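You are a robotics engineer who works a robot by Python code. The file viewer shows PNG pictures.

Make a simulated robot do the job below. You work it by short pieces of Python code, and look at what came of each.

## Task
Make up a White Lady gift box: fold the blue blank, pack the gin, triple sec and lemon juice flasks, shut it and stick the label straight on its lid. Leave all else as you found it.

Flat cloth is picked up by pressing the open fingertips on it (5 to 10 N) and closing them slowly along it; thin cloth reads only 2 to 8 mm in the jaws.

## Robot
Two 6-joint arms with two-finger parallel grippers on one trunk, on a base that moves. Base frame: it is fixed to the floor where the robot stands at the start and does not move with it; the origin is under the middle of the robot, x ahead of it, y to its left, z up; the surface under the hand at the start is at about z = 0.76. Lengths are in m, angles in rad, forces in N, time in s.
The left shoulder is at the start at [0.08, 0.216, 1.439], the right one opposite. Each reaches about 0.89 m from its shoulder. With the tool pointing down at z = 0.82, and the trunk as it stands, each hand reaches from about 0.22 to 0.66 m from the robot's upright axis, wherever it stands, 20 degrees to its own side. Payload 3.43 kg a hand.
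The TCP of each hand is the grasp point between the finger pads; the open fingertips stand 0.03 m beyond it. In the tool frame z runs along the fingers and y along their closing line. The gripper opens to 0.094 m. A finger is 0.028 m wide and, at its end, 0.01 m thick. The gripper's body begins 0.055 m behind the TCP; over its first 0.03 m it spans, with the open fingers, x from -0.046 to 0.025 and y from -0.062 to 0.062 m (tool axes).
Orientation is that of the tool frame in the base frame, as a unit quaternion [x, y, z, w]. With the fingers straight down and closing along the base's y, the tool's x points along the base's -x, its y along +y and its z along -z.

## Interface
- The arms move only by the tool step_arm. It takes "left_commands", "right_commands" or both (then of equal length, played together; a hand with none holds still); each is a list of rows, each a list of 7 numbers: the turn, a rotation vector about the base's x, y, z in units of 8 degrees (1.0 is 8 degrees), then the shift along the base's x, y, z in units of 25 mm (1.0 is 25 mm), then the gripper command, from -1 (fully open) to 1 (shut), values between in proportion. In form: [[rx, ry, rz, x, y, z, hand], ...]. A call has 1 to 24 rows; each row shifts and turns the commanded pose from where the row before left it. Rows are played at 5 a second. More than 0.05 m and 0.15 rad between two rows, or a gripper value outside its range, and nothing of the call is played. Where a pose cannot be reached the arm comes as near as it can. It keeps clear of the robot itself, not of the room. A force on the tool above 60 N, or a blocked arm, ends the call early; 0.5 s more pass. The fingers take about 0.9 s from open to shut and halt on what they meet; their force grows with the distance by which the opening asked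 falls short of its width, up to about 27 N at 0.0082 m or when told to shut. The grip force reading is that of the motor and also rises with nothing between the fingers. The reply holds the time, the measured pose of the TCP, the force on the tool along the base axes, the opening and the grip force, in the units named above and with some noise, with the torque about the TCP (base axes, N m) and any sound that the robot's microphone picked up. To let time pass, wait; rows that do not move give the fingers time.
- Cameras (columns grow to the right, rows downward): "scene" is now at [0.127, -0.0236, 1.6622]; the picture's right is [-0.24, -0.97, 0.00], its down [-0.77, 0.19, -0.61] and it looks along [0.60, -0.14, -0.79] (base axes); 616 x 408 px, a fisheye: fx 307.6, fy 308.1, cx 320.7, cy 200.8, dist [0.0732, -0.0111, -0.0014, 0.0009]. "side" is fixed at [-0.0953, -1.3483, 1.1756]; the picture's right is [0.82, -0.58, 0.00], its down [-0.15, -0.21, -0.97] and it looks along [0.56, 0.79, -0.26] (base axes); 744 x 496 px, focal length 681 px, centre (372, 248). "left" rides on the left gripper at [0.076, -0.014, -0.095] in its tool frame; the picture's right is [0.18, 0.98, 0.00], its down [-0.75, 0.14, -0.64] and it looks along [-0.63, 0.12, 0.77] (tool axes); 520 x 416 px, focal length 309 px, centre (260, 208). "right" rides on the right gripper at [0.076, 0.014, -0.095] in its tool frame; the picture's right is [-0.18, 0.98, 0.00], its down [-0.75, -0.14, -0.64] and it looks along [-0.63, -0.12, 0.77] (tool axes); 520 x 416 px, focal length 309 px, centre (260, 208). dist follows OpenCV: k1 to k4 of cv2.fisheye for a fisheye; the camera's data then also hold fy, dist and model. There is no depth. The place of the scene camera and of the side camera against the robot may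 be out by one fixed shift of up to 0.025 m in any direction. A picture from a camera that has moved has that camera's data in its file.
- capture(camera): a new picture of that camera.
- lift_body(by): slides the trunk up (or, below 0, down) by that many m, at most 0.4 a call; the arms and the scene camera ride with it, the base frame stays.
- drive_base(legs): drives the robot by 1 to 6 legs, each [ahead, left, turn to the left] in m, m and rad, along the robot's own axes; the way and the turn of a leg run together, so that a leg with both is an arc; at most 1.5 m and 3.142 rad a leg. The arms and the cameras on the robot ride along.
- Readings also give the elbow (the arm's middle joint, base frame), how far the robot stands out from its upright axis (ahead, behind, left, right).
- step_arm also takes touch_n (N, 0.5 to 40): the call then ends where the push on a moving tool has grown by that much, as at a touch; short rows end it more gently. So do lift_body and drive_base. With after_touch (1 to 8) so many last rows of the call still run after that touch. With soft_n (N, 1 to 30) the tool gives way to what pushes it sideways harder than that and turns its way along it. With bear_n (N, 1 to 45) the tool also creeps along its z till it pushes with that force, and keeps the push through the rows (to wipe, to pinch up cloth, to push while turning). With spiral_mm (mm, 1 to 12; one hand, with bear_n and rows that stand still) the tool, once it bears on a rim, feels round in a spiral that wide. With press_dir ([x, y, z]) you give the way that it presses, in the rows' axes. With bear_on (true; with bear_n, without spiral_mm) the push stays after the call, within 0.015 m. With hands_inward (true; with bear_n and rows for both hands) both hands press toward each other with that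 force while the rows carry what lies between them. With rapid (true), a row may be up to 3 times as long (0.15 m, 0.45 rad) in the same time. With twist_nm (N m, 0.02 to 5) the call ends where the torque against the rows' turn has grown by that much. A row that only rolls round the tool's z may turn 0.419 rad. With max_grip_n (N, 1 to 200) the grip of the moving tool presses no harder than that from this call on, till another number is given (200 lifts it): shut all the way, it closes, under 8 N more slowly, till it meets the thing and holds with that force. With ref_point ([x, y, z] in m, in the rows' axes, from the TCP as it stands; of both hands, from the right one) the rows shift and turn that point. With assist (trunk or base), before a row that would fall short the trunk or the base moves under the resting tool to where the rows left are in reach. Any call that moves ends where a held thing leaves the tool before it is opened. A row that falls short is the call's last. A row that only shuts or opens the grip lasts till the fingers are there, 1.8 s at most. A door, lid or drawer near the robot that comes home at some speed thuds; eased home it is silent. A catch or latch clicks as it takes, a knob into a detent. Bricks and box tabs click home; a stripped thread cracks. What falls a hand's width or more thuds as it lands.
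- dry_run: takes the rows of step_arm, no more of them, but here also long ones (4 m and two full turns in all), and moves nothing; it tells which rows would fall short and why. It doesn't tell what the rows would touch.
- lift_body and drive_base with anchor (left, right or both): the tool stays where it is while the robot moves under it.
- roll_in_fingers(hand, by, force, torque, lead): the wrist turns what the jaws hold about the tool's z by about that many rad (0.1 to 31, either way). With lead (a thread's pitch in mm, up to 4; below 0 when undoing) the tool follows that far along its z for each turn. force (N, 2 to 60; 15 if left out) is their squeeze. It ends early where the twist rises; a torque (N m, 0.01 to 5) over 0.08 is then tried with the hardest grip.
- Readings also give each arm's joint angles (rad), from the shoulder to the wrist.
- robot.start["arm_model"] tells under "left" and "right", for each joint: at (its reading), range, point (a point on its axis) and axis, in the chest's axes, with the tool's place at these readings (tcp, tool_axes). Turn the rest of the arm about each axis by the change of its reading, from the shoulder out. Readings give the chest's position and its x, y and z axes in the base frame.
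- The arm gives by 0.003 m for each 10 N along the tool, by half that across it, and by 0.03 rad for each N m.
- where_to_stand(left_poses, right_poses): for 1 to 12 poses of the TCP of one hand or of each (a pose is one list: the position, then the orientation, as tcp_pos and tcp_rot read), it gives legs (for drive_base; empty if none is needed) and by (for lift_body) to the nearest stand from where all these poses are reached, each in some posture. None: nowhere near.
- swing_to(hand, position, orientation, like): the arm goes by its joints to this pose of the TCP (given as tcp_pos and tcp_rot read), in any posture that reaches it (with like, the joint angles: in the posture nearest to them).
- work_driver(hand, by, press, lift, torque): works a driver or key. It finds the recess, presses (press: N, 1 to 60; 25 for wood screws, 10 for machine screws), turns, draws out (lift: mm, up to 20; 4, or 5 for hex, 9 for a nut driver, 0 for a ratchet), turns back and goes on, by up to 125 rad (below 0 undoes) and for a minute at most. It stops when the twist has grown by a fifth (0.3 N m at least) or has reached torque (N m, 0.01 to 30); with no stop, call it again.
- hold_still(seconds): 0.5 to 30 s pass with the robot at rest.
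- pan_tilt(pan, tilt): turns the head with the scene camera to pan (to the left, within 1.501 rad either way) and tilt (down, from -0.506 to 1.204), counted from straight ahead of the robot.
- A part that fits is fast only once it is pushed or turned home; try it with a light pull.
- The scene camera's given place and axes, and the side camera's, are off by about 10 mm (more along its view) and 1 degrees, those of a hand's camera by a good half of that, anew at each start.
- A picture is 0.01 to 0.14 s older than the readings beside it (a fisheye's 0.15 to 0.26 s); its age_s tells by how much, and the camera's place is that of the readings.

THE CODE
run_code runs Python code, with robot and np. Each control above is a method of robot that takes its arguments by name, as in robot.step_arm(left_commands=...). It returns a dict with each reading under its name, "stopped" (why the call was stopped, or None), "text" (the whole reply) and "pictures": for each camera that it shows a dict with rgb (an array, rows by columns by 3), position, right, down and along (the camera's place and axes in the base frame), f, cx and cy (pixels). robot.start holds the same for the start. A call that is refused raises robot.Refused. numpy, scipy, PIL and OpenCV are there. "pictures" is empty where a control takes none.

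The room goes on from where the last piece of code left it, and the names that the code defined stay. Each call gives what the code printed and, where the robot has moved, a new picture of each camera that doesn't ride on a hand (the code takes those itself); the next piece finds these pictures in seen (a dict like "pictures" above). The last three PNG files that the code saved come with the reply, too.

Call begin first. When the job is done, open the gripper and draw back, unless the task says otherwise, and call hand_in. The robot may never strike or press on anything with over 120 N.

Request:
begin()

```text
The code runs in /workdir/runs/start0.
clock: 0.0
left_tcp_pos: [0.5226, 0.1002, 0.9958]
left_tcp_rot: [0.0, 1.0, 0.0, 0.0]
left_wrist_force: [-0.1, 0.4, 0.5]
left_ft_torque: [-0.01, 0.01, -0.01]
left_finger_gap: 0.0942
left_finger_force: 0.1
left_joint angles: [-0.255, 0.326, 0.0, 1.66, 0.0, -1.986, 0.255]
left_elbow: [0.2266, 0.1769, 1.1076]
right_tcp_pos: [0.4953, -0.3429, 0.9238]
right_tcp_rot: [0.001, 1.0, -0.001, -0.001]
right_wrist_force: [0.8, 0.3, 0.3]
right_ft_torque: [0.02, 0.01, -0.02]
right_finger_gap: 0.0939
right_finger_force: 0.1
right_joint angles: [0.297, 0.223, 0.0, 1.574, 0.0, -1.796, -0.297]
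right_elbow: [0.1902, -0.2537, 1.0924]
trunk travel left (down, up): [-0.77, 0.07]
robot x, y, heading: [-0.0008, 0.0017, -0.002]
stands out: [0.57, 0.332, 0.304, 0.405]
chest position: [0.0003, 0.0002, 1.4383]
chest axes: [[1.0, 0.0, -0.0002], [0.0, 1.0, 0.0], [0.0002, 0.0, 1.0]]
head pan, tilt: [-0.237, 0.911]
at 0 s; pictures: scene, side
```

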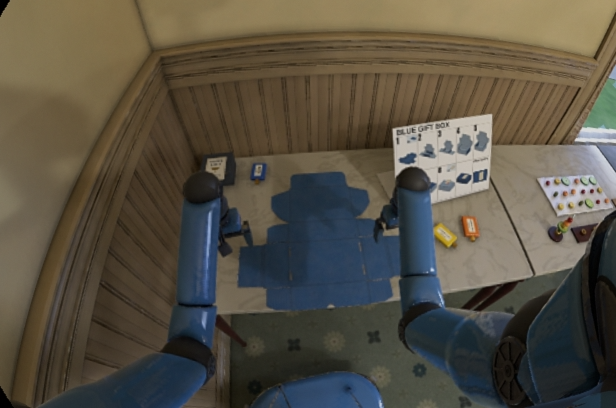

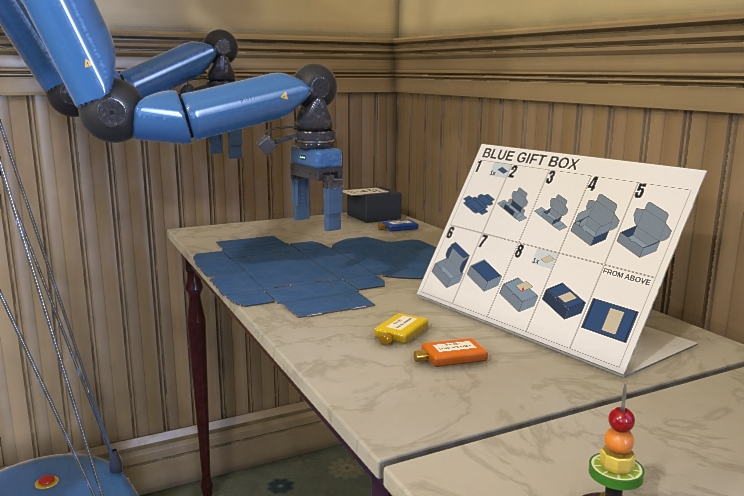

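```python
from PIL import Image
import cv2, json, time
print(robot.start.keys())
print(json.dumps(robot.start['arm_model'],default=str)[:3000])
def sv(p,name,s=2,crop=None):
    im=p['rgb'] if isinstance(p,dict) else p
    if crop: im=im[crop[1]:crop[3],crop[0]:crop[2]]
    Image.fromarray(im).resize((int(im.shape[1]*s),int(im.shape[0]*s)),Image.BICUBIC).save(name)
def cap(c):
    r=robot.capture(camera=c)
    return r['pictures'][c]
p=cap('side'); sv(p,'side.png',4,(410,130,720,390))
p=cap('left'); sv(p,'l.png'); print({k:v for k,v in p.items() if k!='rgb'})
p=cap('right'); sv(p,'r.png')
```

```text
dict_keys(['stopped', 'text', 'clock', 'left_tcp_pos', 'left_tcp_rot', 'left_wrist_force', 'left_ft_torque', 'left_finger_gap', 'left_finger_force', 'left_joint angles', 'left_elbow', 'right_tcp_pos', 'right_tcp_rot', 'right_wrist_force', 'right_ft_torque', 'right_finger_gap', 'right_finger_force', 'right_joint angles', 'right_elbow', 'trunk travel left (down, up)', 'robot x, y, heading', 'stands out', 'chest position', 'chest axes', 'head pan, tilt', 'pictures', 'arm_model'])
{"left": {"at": [-0.25412, 0.3262, 0.0, 1.66051, 0.0, -1.98653, 0.25412], "range": [[-1.8675, 1.8675], [-1.15192, 2.16421], [0.0, 0.0], [0.03491, 2.56563], [-2.86234, 2.86234], [-2.00713, 2.00713], [-3.00197, 3.00197]], "point": [[0.0797, 0.2157, 0.1021], [0.0797, 0.2157, 0.0002], [0.1134, 0.2069, -0.1028], [0.2261, 0.1777, -0.3312], [0.3305, 0.1505, -0.324], [0.5217, 0.1009, -0.2367], [0.5217, 0.1009, -0.3067]], "axis": [[-0.0002, 0.0, 1.0], [-0.2515, -0.9679, 0.0], [0.0, 0.0, 0.0], [-0.2515, -0.9679, 0.0], [-0.8853, 0.23, -0.4042], [-0.2515, -0.9679, 0.0], [-0.0002, 0.0, 1.0]], "slides": [false, false, false, false, false, false, false], "tcp": [0.5217, 0.1009, -0.4417], "tool_axes": [[-1.0, 0.0, -0.0002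], [0.0, 1.0, 0.0], [0.0002, 0.0, -1.0]]}, "right": {"at": [0.29671, 0.2227, 0.0, 1.57359, 0.0, -1.79612, -0.29688], "range": [[-1.8675, 1.8675], [-1.15192, 2.16421], [0.0, 0.0], [0.03491, 2.56563], [-2.86234, 2.86234], [-2.00713, 2.00713], [-3.00197, 3.00197]], "point": [[0.0797, -0.2156, 0.1021], [0.0797, -0.2156, 0.0002], [0.1027, -0.2226, -0.1058], [0.1908, -0.2495, -0.3451], [0.2934, -0.2809, -0.3584], [0.4947, -0.3425, -0.3101], [0.4947, -0.3425, -0.3801]], "axis": [[0.0002, 0.0, -1.0], [-0.2924, -0.9563, 0.0], [0.0, 0.0, 0.0], [-0.2924, -0.9563, 0.0], [0.9321, -0.285, 0.2237], [-0.2925, -0.9563, 0.0], [0.0002, -0.0001, -1.0]], "slides": [false, false, false, false, false, false, false], "tcp": [0.4947, -0.3425, -0.5151], "tool_axes": [[-1.0, 0.0, -0.0002], [0.0, 1.0, -0.0001], [0.0002, -0.0001, -1.0]]}}
{'position': array([0.4458, 0.0879, 1.0906]), 'right': array([-1.842e-01,  9.829e-01, -3.000e-04]), 'down': array([0.753 , 0.1414, 0.6426]), 'along': array([ 0.6317,  0.1181, -0.7662]), 'f': 309.2, 'cx': 260.0, 'cy': 208.0, 'age_s': 0.045}
at 0 s; pictures: side.png, l.png, r.png
```

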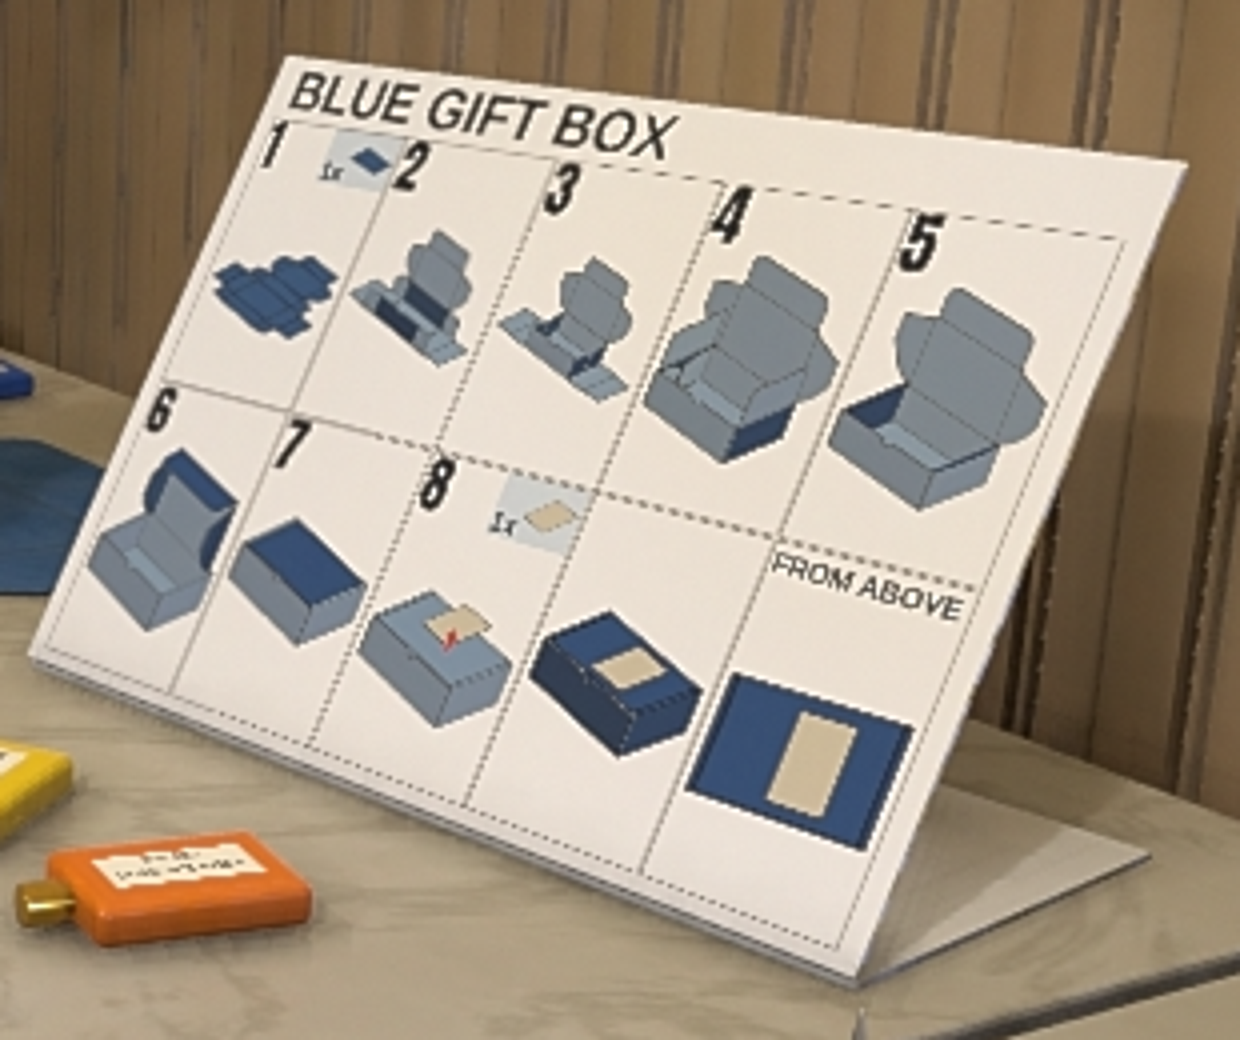

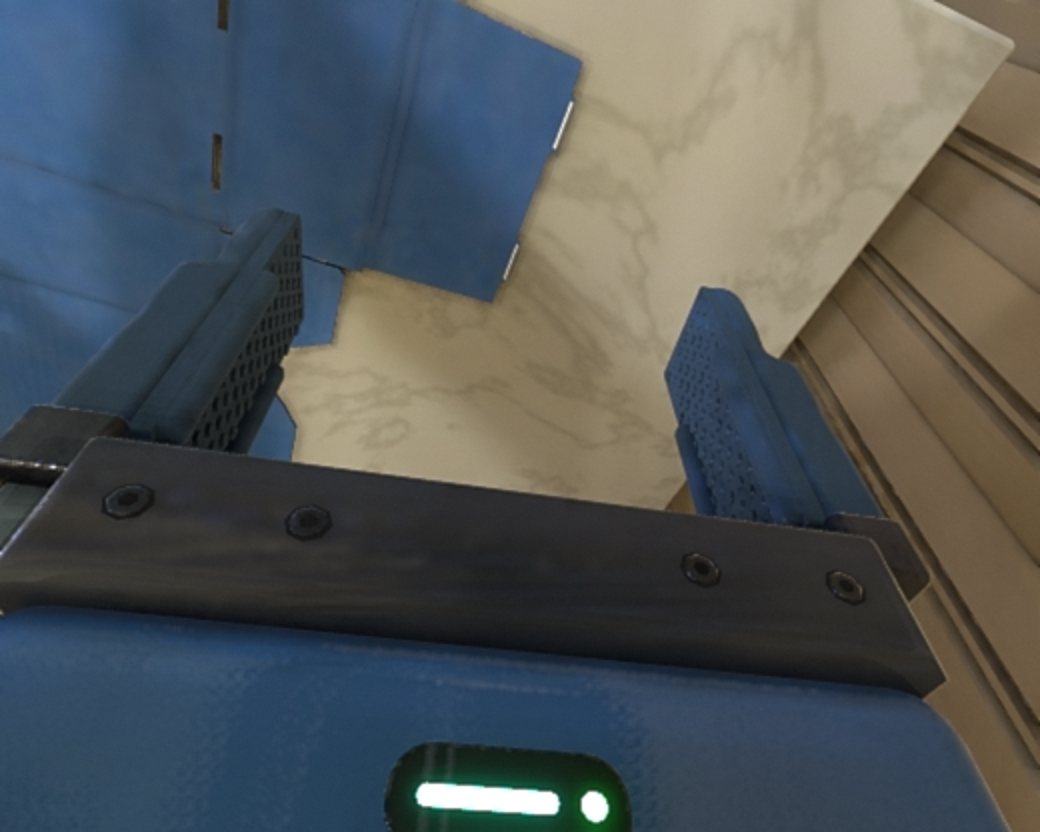

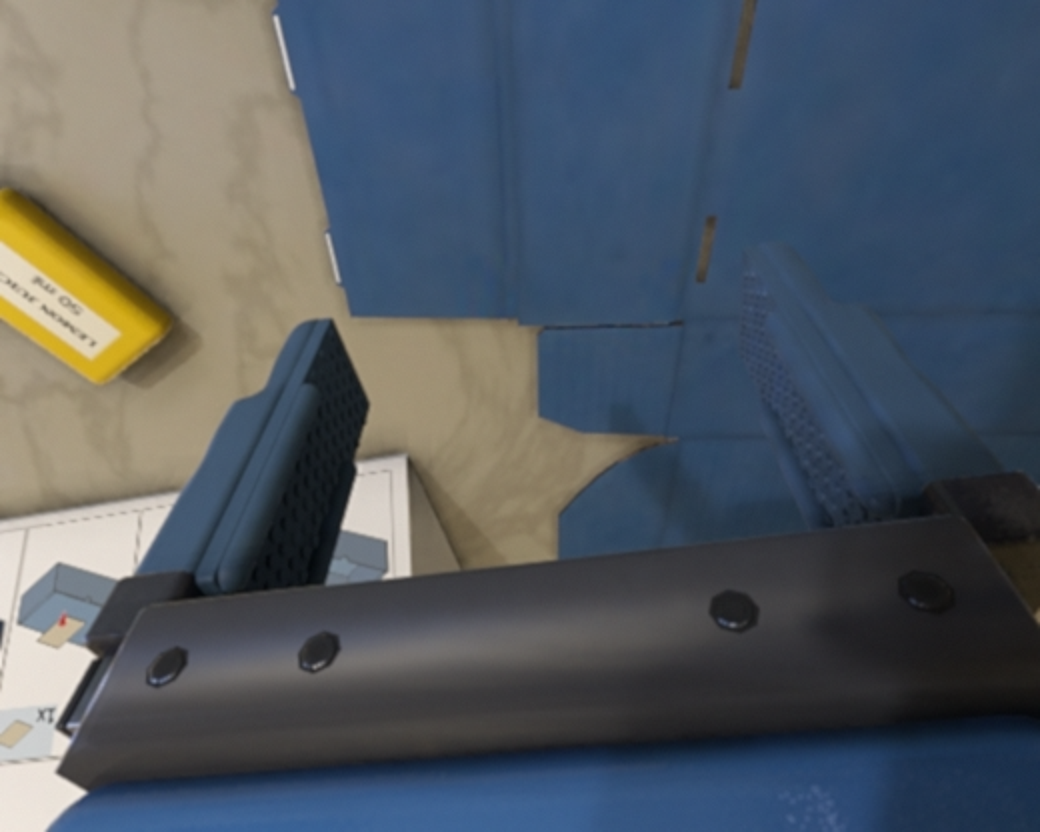

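```python
from scipy.spatial.transform import Rotation as Rot
def proj(p,P):
    P=np.atleast_2d(np.asarray(P,float)); d=P-p['position']
    x=d@p['right']; y=d@p['down']; z=d@p['along']
    if 'dist' in p and p.get('dist') is not None:
        r=np.hypot(x,y); th=np.arctan2(r,z); k=p['dist']
        td=th*(1+k[0]*th**2+k[1]*th**4+k[2]*th**6+k[3]*th**8)
        s=td/np.maximum(r,1e-9)
        return np.c_[p['cx']+p['f']*x*s,p['cy']+p.get('fy',p['f'])*y*s]
    z=np.where(z>1e-3,z,1e-3)
    return np.c_[p['cx']+p['f']*x/z,p['cy']+p['f']*y/z]
def ray(p,u,v):
    x=(u-p['cx'])/p['f']; y=(v-p['cy'])/p.get('fy',p['f'])
    if 'dist' in p and p.get('dist') is not None:
        td=np.hypot(x,y); k=p['dist']; th=td
        for _ in range(20): th=td/(1+k[0]*th**2+k[1]*th**4+k[2]*th**6+k[3]*th**8)
        s=np.tan(th)/max(td,1e-9); x*=s;y*=s
    d=x*p['right']+y*p['down']+p['along']; return d/np.linalg.norm(d)
def bp(p,u,v,z=0.76):
    d=ray(p,u,v); return p['position']+d*(z-p['position'][2])/d[2]
def ortho(p,x0,x1,y0,y1,z=0.76,res=0.001,grid=0.05,name=None):
    xs=np.arange(x1,x0,-res); ys=np.arange(y1,y0,-res)
    X,Y=np.meshgrid(xs,ys,indexing='ij')
    uv=proj(p,np.c_[X.ravel(),Y.ravel(),np.full(X.size,z)]).astype(np.float32)
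    im=cv2.remap(p['rgb'],uv[:,0].reshape(X.shape),uv[:,1].reshape(X.shape),cv2.INTER_CUBIC)
    im=np.ascontiguousarray(im)
    if grid:
        for x in np.arange(np.ceil(x0/grid)*grid,x1,grid):
            r=int(round((x1-x)/res)); cv2.line(im,(0,r),(12,r),(255,0,0),1); cv2.putText(im,'%.2f'%x,(14,r+4),0,0.4,(255,0,0),1)
            for y in np.arange(np.ceil(y0/grid)*grid,y1,grid):
                c=int(round((y1-y)/res)); cv2.drawMarker(im,(c,r),(255,60,60),0,5,1)
        for y in np.arange(np.ceil(y0/grid)*grid,y1,grid):
            c=int(round((y1-y)/res)); cv2.putText(im,'%.2f'%y,(c-18,12),0,0.4,(255,0,0),1)
    if name: Image.fromarray(im).save(name)
    return im
ps=cap('scene'); print({k:v for k,v in ps.items() if k!='rgb'})
sv(ps,'s.png',3,(170,100,520,330))
ortho(ps,0.25,1.0,-0.75,0.45,name='o.png');
pd=cap('side'); sv(pd,'d.png',4,(160,170,500,380))
```

```text
{'position': array([ 0.127 , -0.0236,  1.6622]), 'right': array([-0.2359, -0.9718,  0.    ]), 'down': array([-0.768 ,  0.1865, -0.6127]), 'along': array([ 0.5954, -0.1445, -0.7903]), 'f': 307.6, 'cx': 320.7, 'cy': 200.8, 'fy': 308.1, 'dist': array([ 0.0732, -0.0111, -0.0014,  0.0009]), 'model': 'fisheye', 'age_s': 0.231}
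at 0 s; pictures: s.png, o.png, d.png
```

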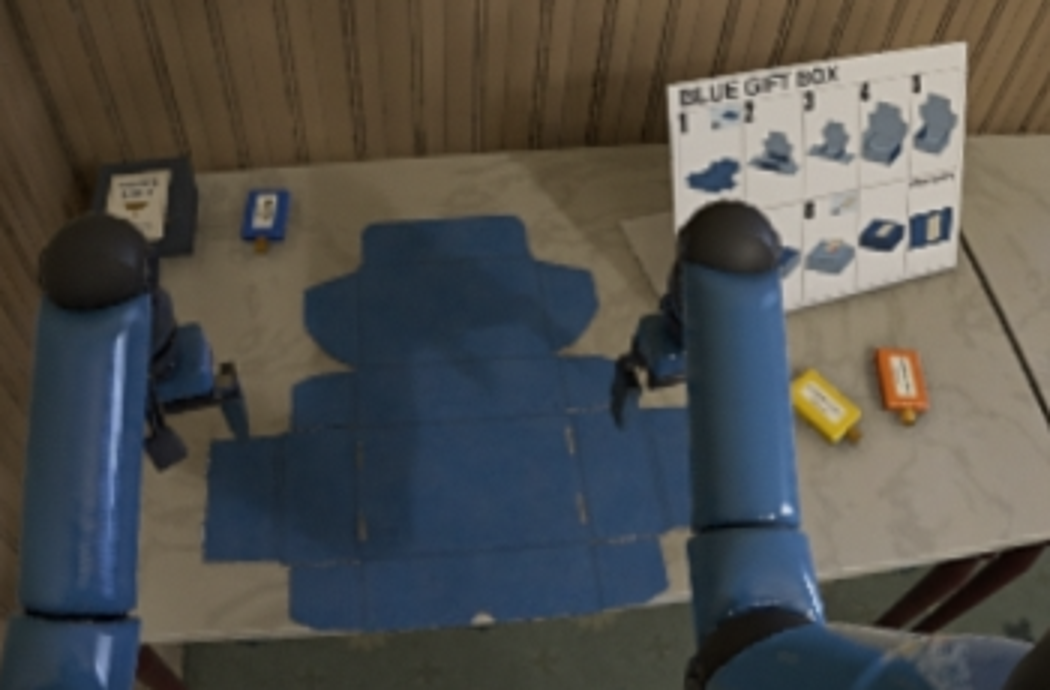

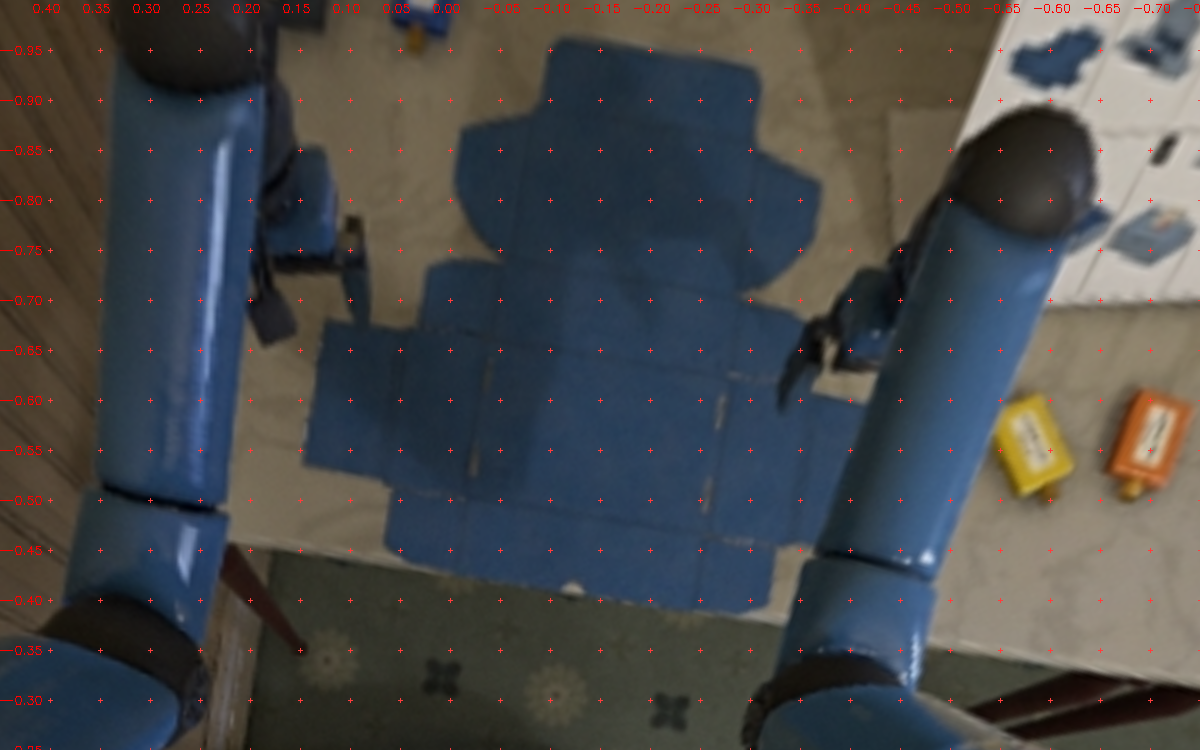

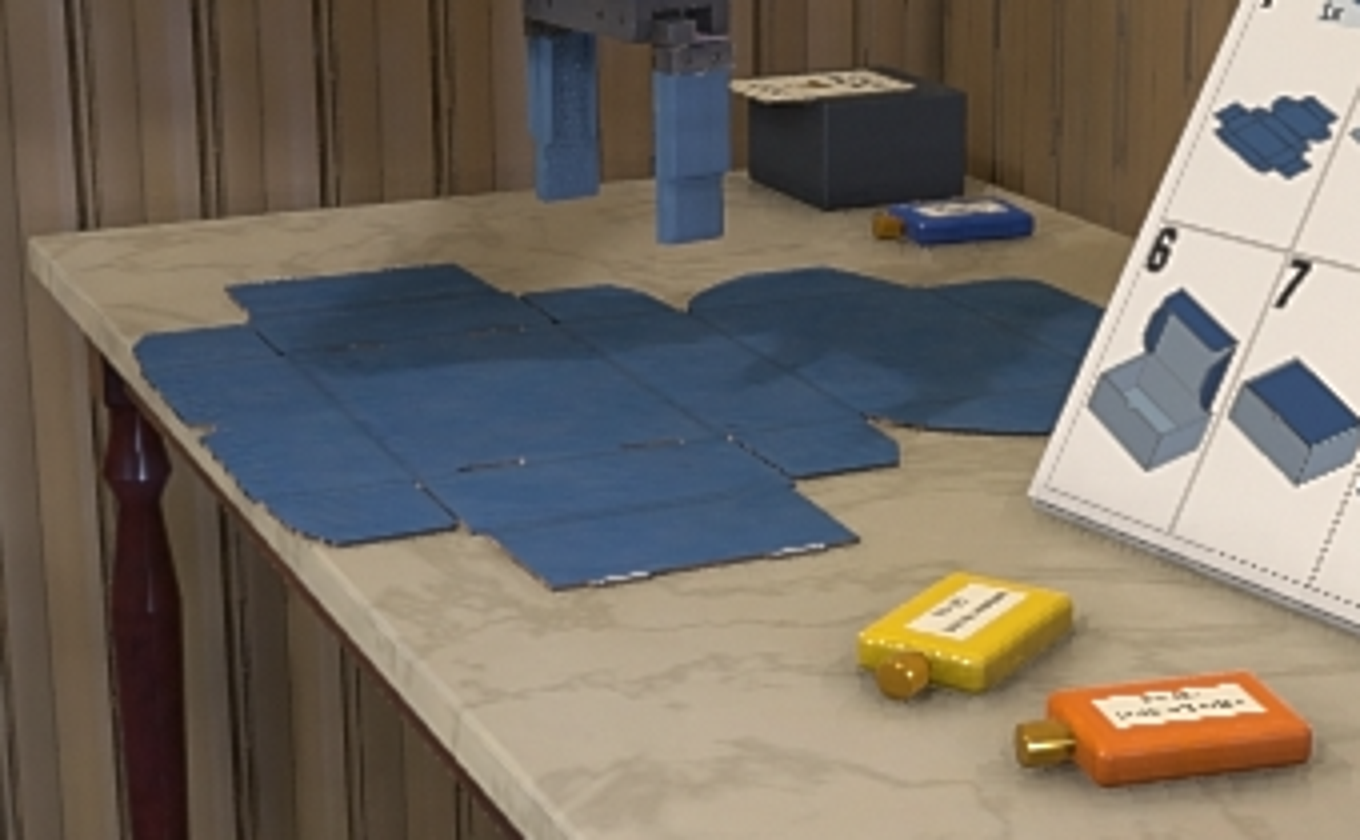

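```python
from scipy.spatial.transform import Slerp
S={'last':robot.start}
GR={'left':-1.0,'right':-1.0}
np.set_printoptions(precision=4,suppress=True,linewidth=160)
def upd(r):
    if 'left_tcp_pos' in r and 'right_tcp_pos' in r: S['last']=r
    else:
        d=dict(S['last']); d.update(r); S['last']=d
    return r
def pos(h): return np.array(S['last'][h+'_tcp_pos'],float)
def rot(h): return Rot.from_quat(S['last'][h+'_tcp_rot'])
def frc(h): return np.array(S['last'][h+'_wrist_force'],float)
def gap(h): return S['last'][h+'_finger_gap']
def gcmd(w): return float(np.clip(1-2*w/0.094,-1,1))
DOWN=Rot.from_quat([0,1,0,0])
def Rz(a): return Rot.from_euler('z',a,degrees=True)
def Ry(a): return Rot.from_euler('y',a,degrees=True)
def Rx(a): return Rot.from_euler('x',a,degrees=True)
def mkrows(p0,r0,g0,wps,step=0.02,ang=0.1,ns=None):
    rows=[];cnt=[]
    for i,(p,r,g) in enumerate(wps):
        p=p0 if p is None else np.asarray(p,float); r=r0 if r is None else r; g=g0 if g is None else g
        rv=(r*r0.inv()).as_rotvec()
        n=max(1,int(np.ceil(max(np.linalg.norm(p-p0)/step,np.linalg.norm(rv)/ang)-1e-9)))
        if ns is not None: n=ns[i]
        cnt.append(n)
        for k in range(n): rows.append(list(rv/n/np.radians(8))+list((p-p0)/n/0.025)+[float(g)])
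        p0,r0,g0=p,r,g
    return rows,cnt
def brief(r=None):
    r=r or S['last']
    for h in ('left','right'):
        print(h[0].upper(),'p',pos(h),'z',rot(h).apply([0,0,1]).round(2),'y',rot(h).apply([0,1,0]).round(2),'F',frc(h),'gap',gap(h),'gf',S['last'][h+'_finger_force'])
    if r.get('stopped'): print('STOP',r['stopped'])
def extra(r):
    keys=('clock','left_','right_','trunk travel','robot x','stands out','chest ','head pan')
    for l in r['text'].split('\n'):
        if l.strip() and not l.startswith(keys): print('  >>',l)
def go(L=None,R=None,step=0.02,ang=0.1,hold=0,quiet=False,**kw):
    # L,R: list of waypoints (p,rot,grip)
    if isinstance(L,tuple): L=[L]
    if isinstance(R,tuple): R=[R]
    d={}
    if L is not None: d['left']=L
    if R is not None: d['right']=R
    res={h:mkrows(pos(h),rot(h),GR[h],w,step,ang) for h,w in d.items()}
    if len(d)==2:
        assert len(L)==len(R)
        ns=np.maximum(res['left'][1],res['right'][1])
        res={h:mkrows(pos(h),rot(h),GR[h],w,step,ang,ns) for h,w in d.items()}
    rows={h:v[0]+[[0]*6+[v[0][-1][6]]]*hold for h,v in res.items()}
    n=len(next(iter(rows.values())))
    for i in range(0,n,24):
        a={h+'_commands':[[float(x) for x in q] for q in v[i:i+24]] for h,v in rows.items()}
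        r=upd(robot.step_arm(**a,**kw))
        for h,v in rows.items(): GR[h]=v[i:i+24][-1][6]
        extra(r)
        if r['stopped']: break
    if not quiet: brief(r)
    return r
def dry(h,wps):
    rows,_=mkrows(pos(h),rot(h),GR[h],wps,step=0.1,ang=0.4)
    r=robot.dry_run(**{h+'_commands':[[float(x) for x in q] for q in rows]}); print(r['text'])
r=go(L=([0.47,0.02,1.03],Rz(-9)*Ry(20)*DOWN,-1),R=([0.44,-0.30,1.03],Rz(-9)*Ry(20)*DOWN,-1))
print(r['text'])
pl=cap('left');pr=cap('right'); sv(pl,'l.png');sv(pr,'r.png')
```

```text
>> left hand out of reach, approached as far as the arm can: row 1 (row 1: joint 5 at its end (1 is at the shoulder); short by 0.008 m and 0.035 rad)
  >> left joints allow a turn about the tool's z of: [3.142, -2.618]
  >> right joints allow a turn about the tool's z of: [3.142, -2.618]
L p [0.5177 0.0946 0.998 ] z [-0.02  0.01 -1.  ] y [0.01 1.   0.01] F [-1.  -0.5  0.6] gap 0.0942 gf 0.1
R p [ 0.4871 -0.3367  0.9386] z [-0.05  0.   -1.  ] y [0.02 1.   0.  ] F [0.3 0.1 0.5] gap 0.0939 gf 0.0
clock: 0.9
left_tcp_pos: [0.5177, 0.0946, 0.998]
left_tcp_rot: [0.004, 1.0, 0.003, -0.009]
left_wrist_force: [-1.0, -0.5, 0.6]
left_ft_torque: [0.0, 0.0, 0.01]
left_finger_gap: 0.0942
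left_finger_force: 0.1
left_joint angles: [-0.267, 0.332, 0.0, 1.658, 0.0, -2.007, 0.258]
left_elbow: [0.2294, 0.176, 1.1077]
left hand out of reach, approached as far as the arm can: row 1 (row 1: joint 5 at its end (1 is at the shoulder); short by 0.008 m and 0.035 rad)
right_tcp_pos: [0.4871, -0.3367, 0.9386]
right_tcp_rot: [0.012, 1.0, 0.001, -0.025]
right_wrist_force: [0.3, 0.1, 0.5]
right_ft_torque: [0.01, -0.03, 0.0]
right_finger_gap: 0.0939
right_finger_force: 0.0
right_joint angles: [0.284, 0.229, 0.0, 1.613, -0.01, -1.89, -0.264]
right_elbow: [0.1946, -0.2493, 1.0955]
left joints allow a turn about the tool's z of: [3.142, -2.618]
right joints allow a turn about the tool's z of: [3.142, -2.618]
trunk travel left (down, up): [-0.77, 0.07]
robot x, y, heading: [-0.0008, 0.0017, -0.002]
stands out: [0.57, 0.332, 0.304, 0.399]
chest position: [0.0003, 0.0003, 1.4383]
chest axes: [[1.0, 0.0, -0.0002], [0.0, 1.0, 0.0], [0.0002, 0.0, 1.0]]
head pan, tilt: [-0.237, 0.911]
at 1 s; pictures: scene, side, l.png, r.png
```

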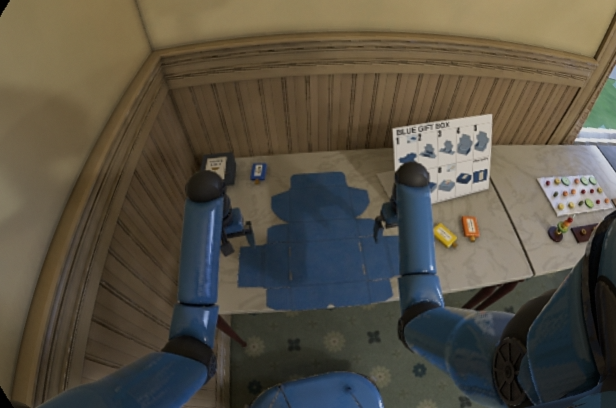

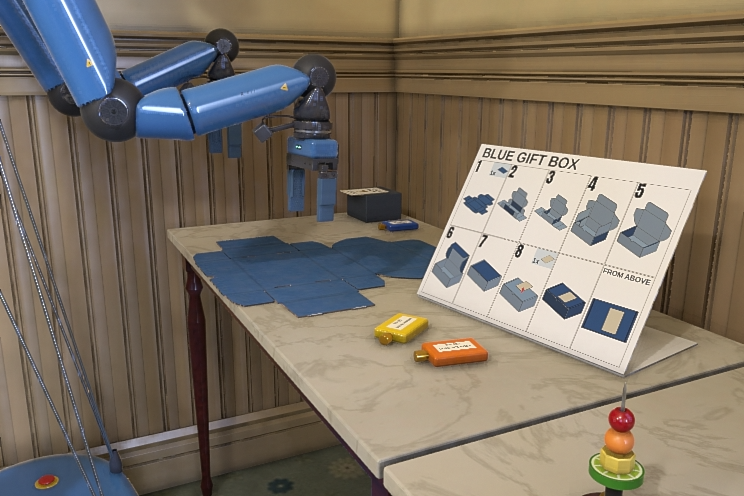

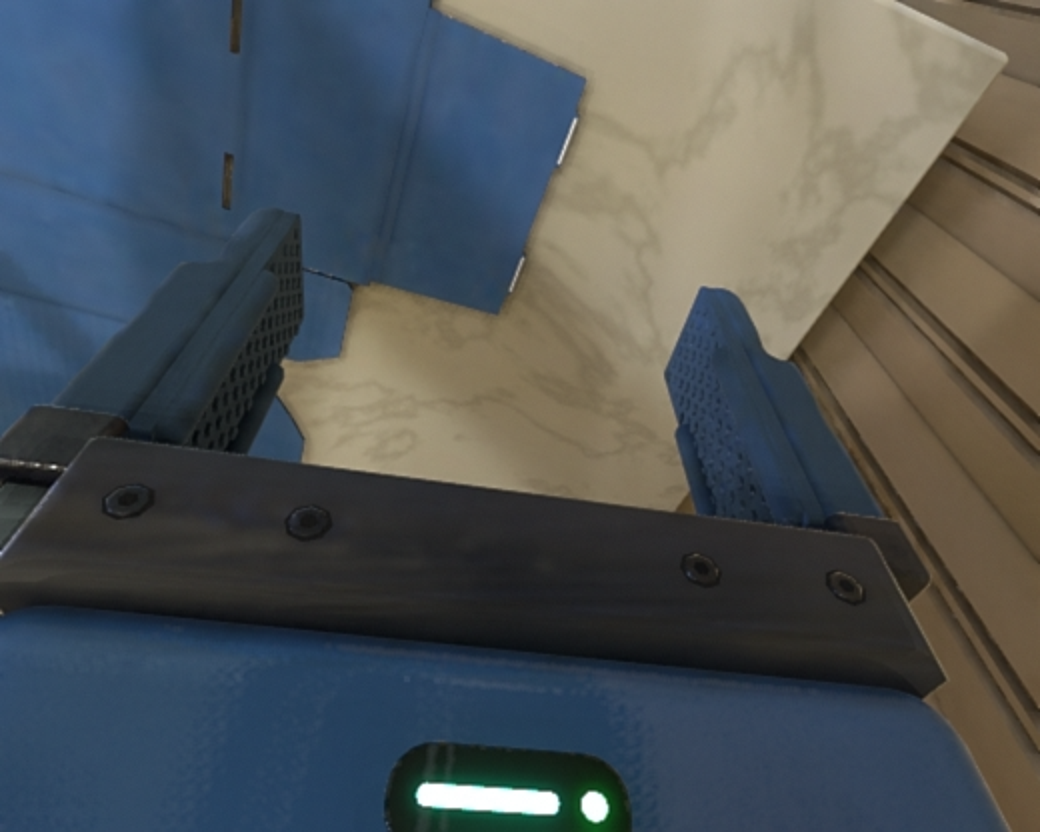

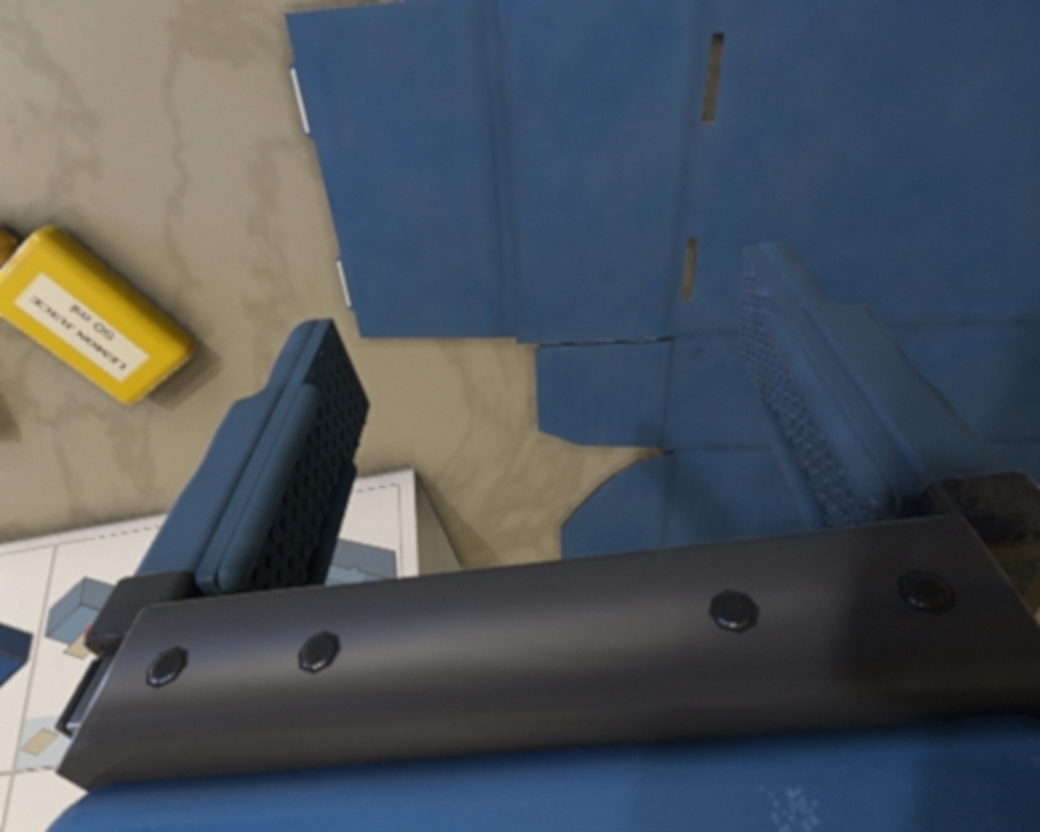

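```python
AM=robot.start['arm_model']
from scipy.optimize import least_squares
def chest():
    return np.array(S['last']['chest position']),np.array(S['last']['chest axes']).T
def fk(h,q,ch=None,pts=False):
    m=AM[h]; Rr=np.eye(3); t=np.zeros(3); P=[]
    for i in range(7):
        a=np.array(m['axis'][i],float); p=np.array(m['point'][i],float)
        P.append(Rr@p+t)
        if np.linalg.norm(a)<0.5: continue
        Ri=Rot.from_rotvec(a/np.linalg.norm(a)*(q[i]-m['at'][i])).as_matrix()
        t=Rr@(p-Ri@p)+t; Rr=Rr@Ri
    c,A=ch or chest()
    p=c+A@(Rr@np.array(m['tcp'])+t); Rm=A@Rr@np.array(m['tool_axes']).T
    if pts: return [c+A@x for x in P]+[p]
    return p,Rm
IDX=[0,1,3,4,5,6]
def ik(h,p,r,q0=None,ch=None):
    m=AM[h]; rg=np.array(m['range'])[IDX]
    q0=np.array(S['last'][h+'_joint angles'] if q0 is None else q0,float)
    Rt=r.as_matrix()
    def f(x):
        q=np.zeros(7);q[IDX]=x; pp,RR=fk(h,q,ch)
        return np.r_[pp-p,0.2*Rot.from_matrix(RR@Rt.T).as_rotvec()]
    s=least_squares(f,np.clip(q0[IDX],rg[:,0]+1e-4,rg[:,1]-1e-4),bounds=(rg[:,0],rg[:,1]),xtol=1e-6,ftol=1e-8,max_nfev=40)
    q=np.zeros(7);q[IDX]=s.x
    return q,np.linalg.norm(s.fun)
for h in ('left','right'): print(fk(h,S['last'][h+'_joint angles'])[0],pos(h))
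r=go(L=([0.45,-0.02,0.96],Rz(-9)*DOWN,-1),R=([0.42,-0.26,0.96],Rz(-9)*DOWN,-1))
pl=cap('left');pr=cap('right'); sv(pl,'l.png');sv(pr,'r.png')
```

```text
[0.5185 0.096  0.9984] [0.5177 0.0946 0.998 ]
[ 0.4867 -0.3361  0.9386] [ 0.4871 -0.3367  0.9386]
  >> left joints allow a turn about the tool's z of: [3.316, -2.443]
  >> right joints allow a turn about the tool's z of: [2.967, -2.967]
L p [ 0.4512 -0.0213  0.9585] z [-0.01  0.   -1.  ] y [ 0.16  0.99 -0.  ] F [ 0.1  1.  -0.9] gap 0.0942 gf 0.1
R p [ 0.4196 -0.2603  0.9589] z [ 0. -0. -1.] y [0.16 0.99 0.  ] F [-0.3  0.7  0.2] gap 0.0939 gf 0.2
at 3 s; pictures: scene, side, l.png, r.png
```

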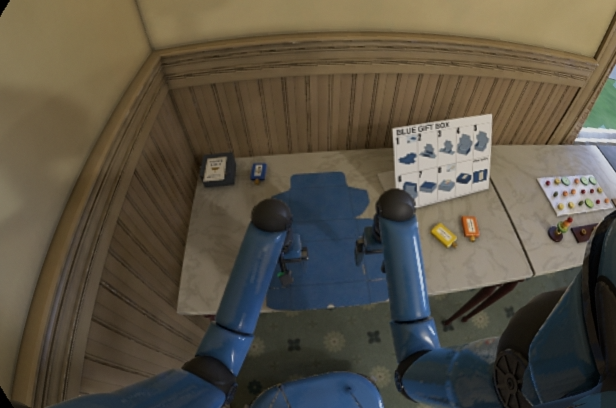

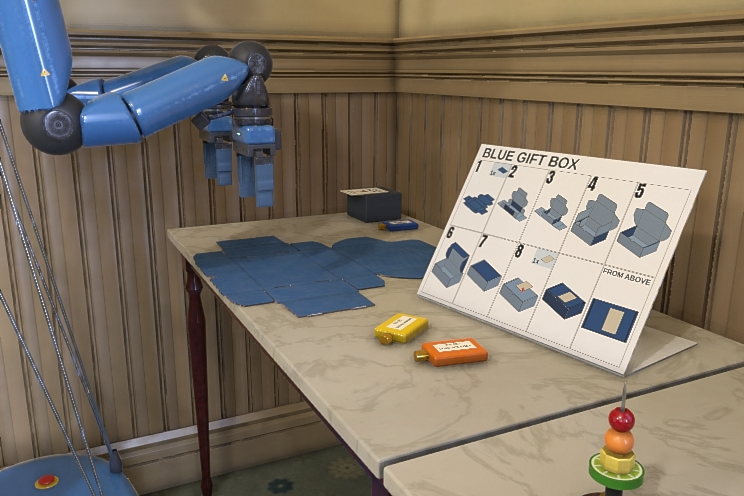

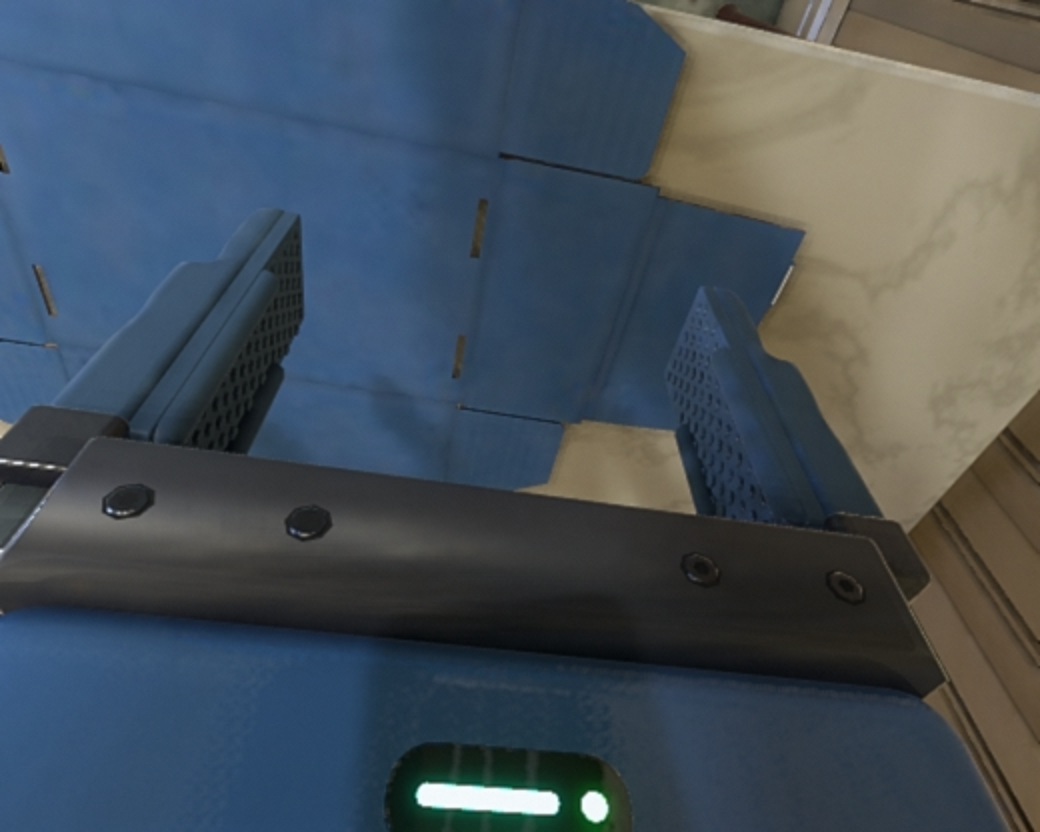

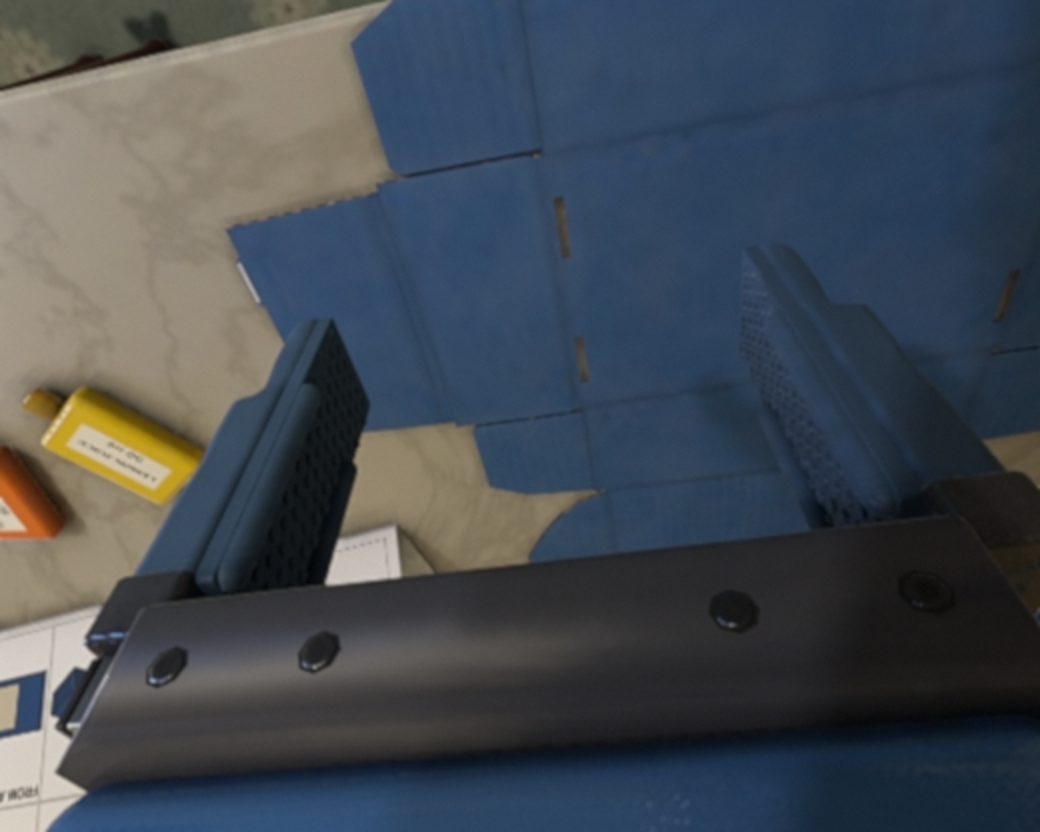

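```python
PL0,PR0=pl,pr
print(ik('right',np.array([0.56,-0.66,0.96]),Rz(-15)*Ry(-45)*DOWN))
r=go(R=[([0.48,-0.5,0.98],Rz(-12)*Ry(-20)*DOWN,-1),([0.60,-0.66,0.93],Rz(-12)*Ry(-50)*DOWN,-1)])
pr=cap('right'); sv(pr['rgb'][::-1,::-1],'r.png',2.5)
```

```text
(array([ 0.8752,  0.5228,  0.    ,  1.045 ,  0.5237, -0.9515, -0.7853]), np.float64(9.814631191501853e-10))
  >> right joints allow a turn about the tool's z of: [4.014, -1.92]
L p [ 0.451  -0.0211  0.9587] z [-0.01  0.   -1.  ] y [ 0.16  0.99 -0.  ] F [0.  0.5 0.4] gap 0.0942 gf 0.0
R p [ 0.6007 -0.6575  0.9322] z [ 0.75 -0.15 -0.64] y [ 0.2   0.98 -0.  ] F [-0.1 -0.4 -0.3] gap 0.0939 gf 0.0
at 8 s; pictures: scene, side, r.png
```

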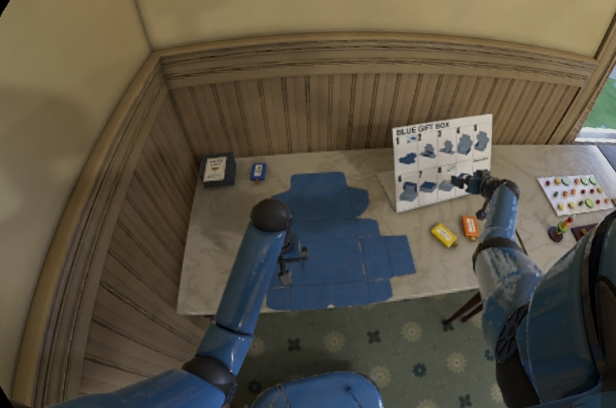

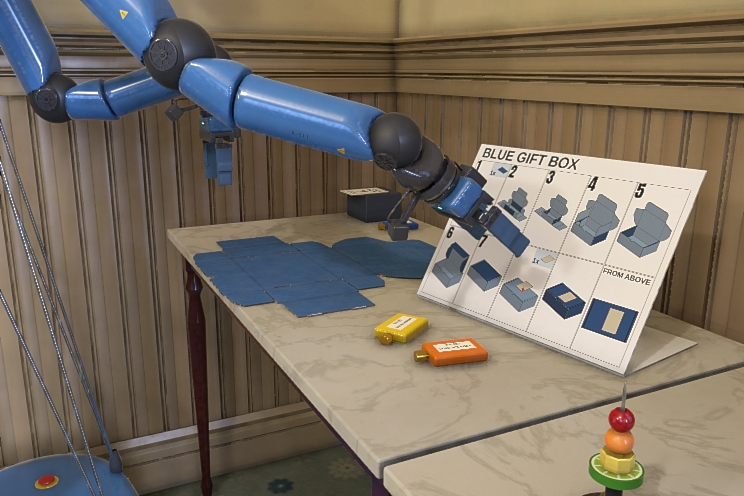

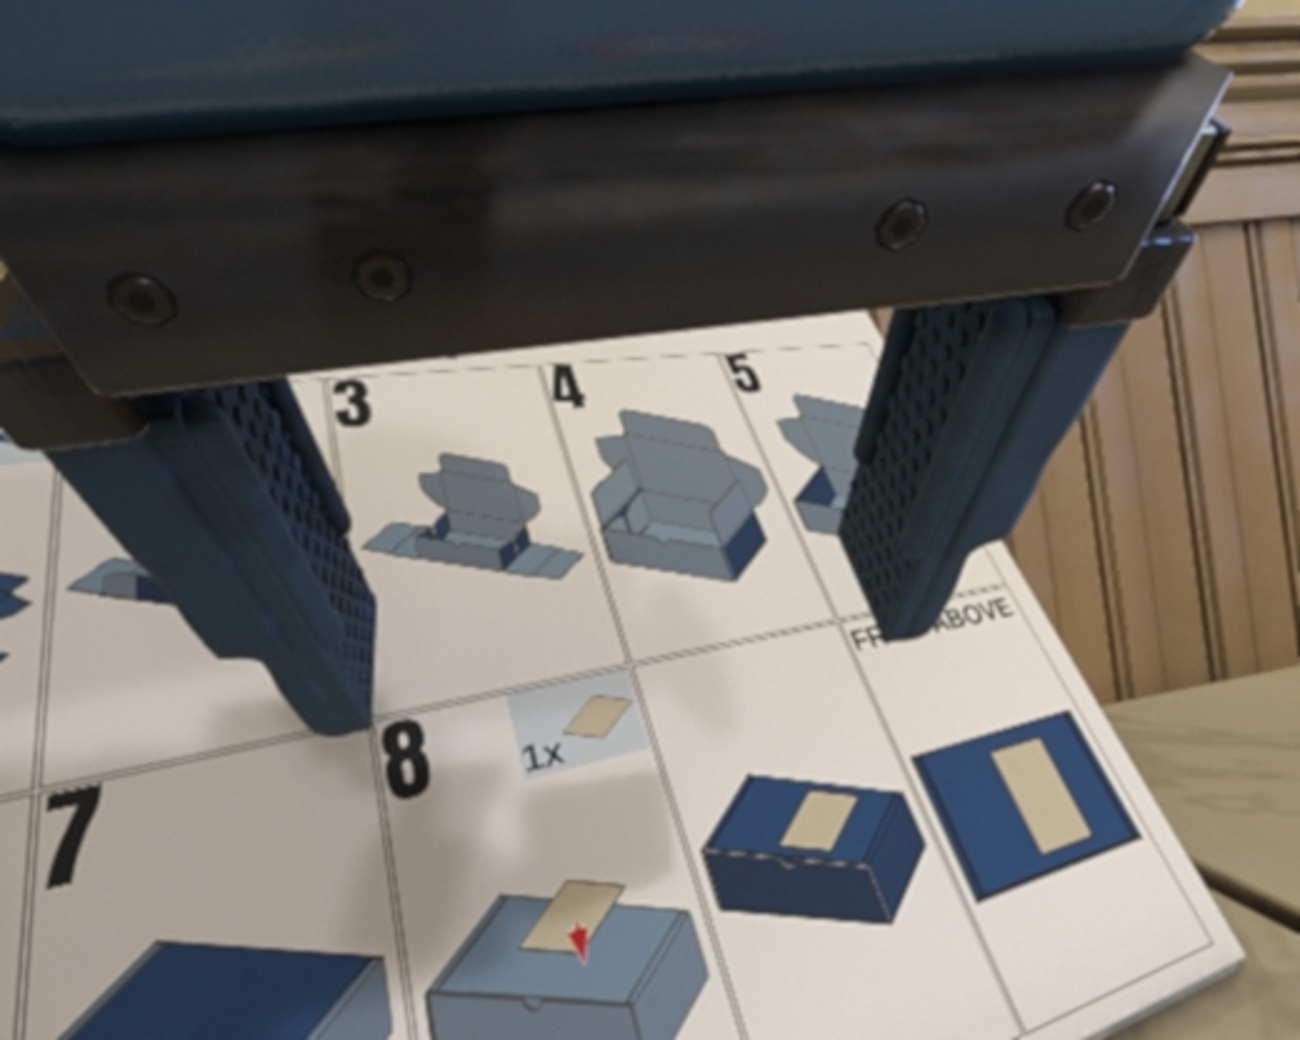

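```python
r=go(R=[([0.60,-0.80,0.90],Rz(-8)*Ry(-50)*DOWN,-1)])
pc1=cap('right'); sv(pc1['rgb'][::-1,::-1],'r.png',2.5)
r=go(R=[([0.60,-0.60,0.93],Rz(-8)*Ry(-55)*DOWN,-1)])
pc2=cap('right'); sv(pc2['rgb'][::-1,::-1],'r2.png',2.5)
```

```text
>> right hand out of reach, approached as far as the arm can: row 2 (row 2: the arm is stretched; short by 0.011 m and 0.0 rad)
  >> right joints allow a turn about the tool's z of: [4.538, -1.571]
L p [ 0.4511 -0.0209  0.9588] z [-0.01  0.   -1.  ] y [ 0.16  0.99 -0.  ] F [-0.3  0.2  0.2] gap 0.0942 gf 0.0
R p [ 0.5981 -0.6833  0.9278] z [ 0.75 -0.15 -0.64] y [ 0.19  0.98 -0.  ] F [ 0.4  0.1 -0.8] gap 0.0939 gf 0.1
  >> right hand out of reach, approached as far as the arm can: row 1 (row 1: joint 3 at its end (1 is at the shoulder); short by 0.01 m and 0.017 rad)
  >> right joints allow a turn about the tool's z of: [4.538, -1.396]
L p [ 0.4512 -0.0211  0.9586] z [-0.01 -0.   -1.  ] y [ 0.16  0.99 -0.  ] F [ 1.  -1.1 -0.5] gap 0.0942 gf 0.1
R p [ 0.6    -0.6761  0.9249] z [ 0.75 -0.15 -0.64] y [ 0.19  0.98 -0.  ] F [-0.7 -0.3  0.2] gap 0.0939 gf 0.1
at 10 s; pictures: scene, side, r.png, r2.png
```

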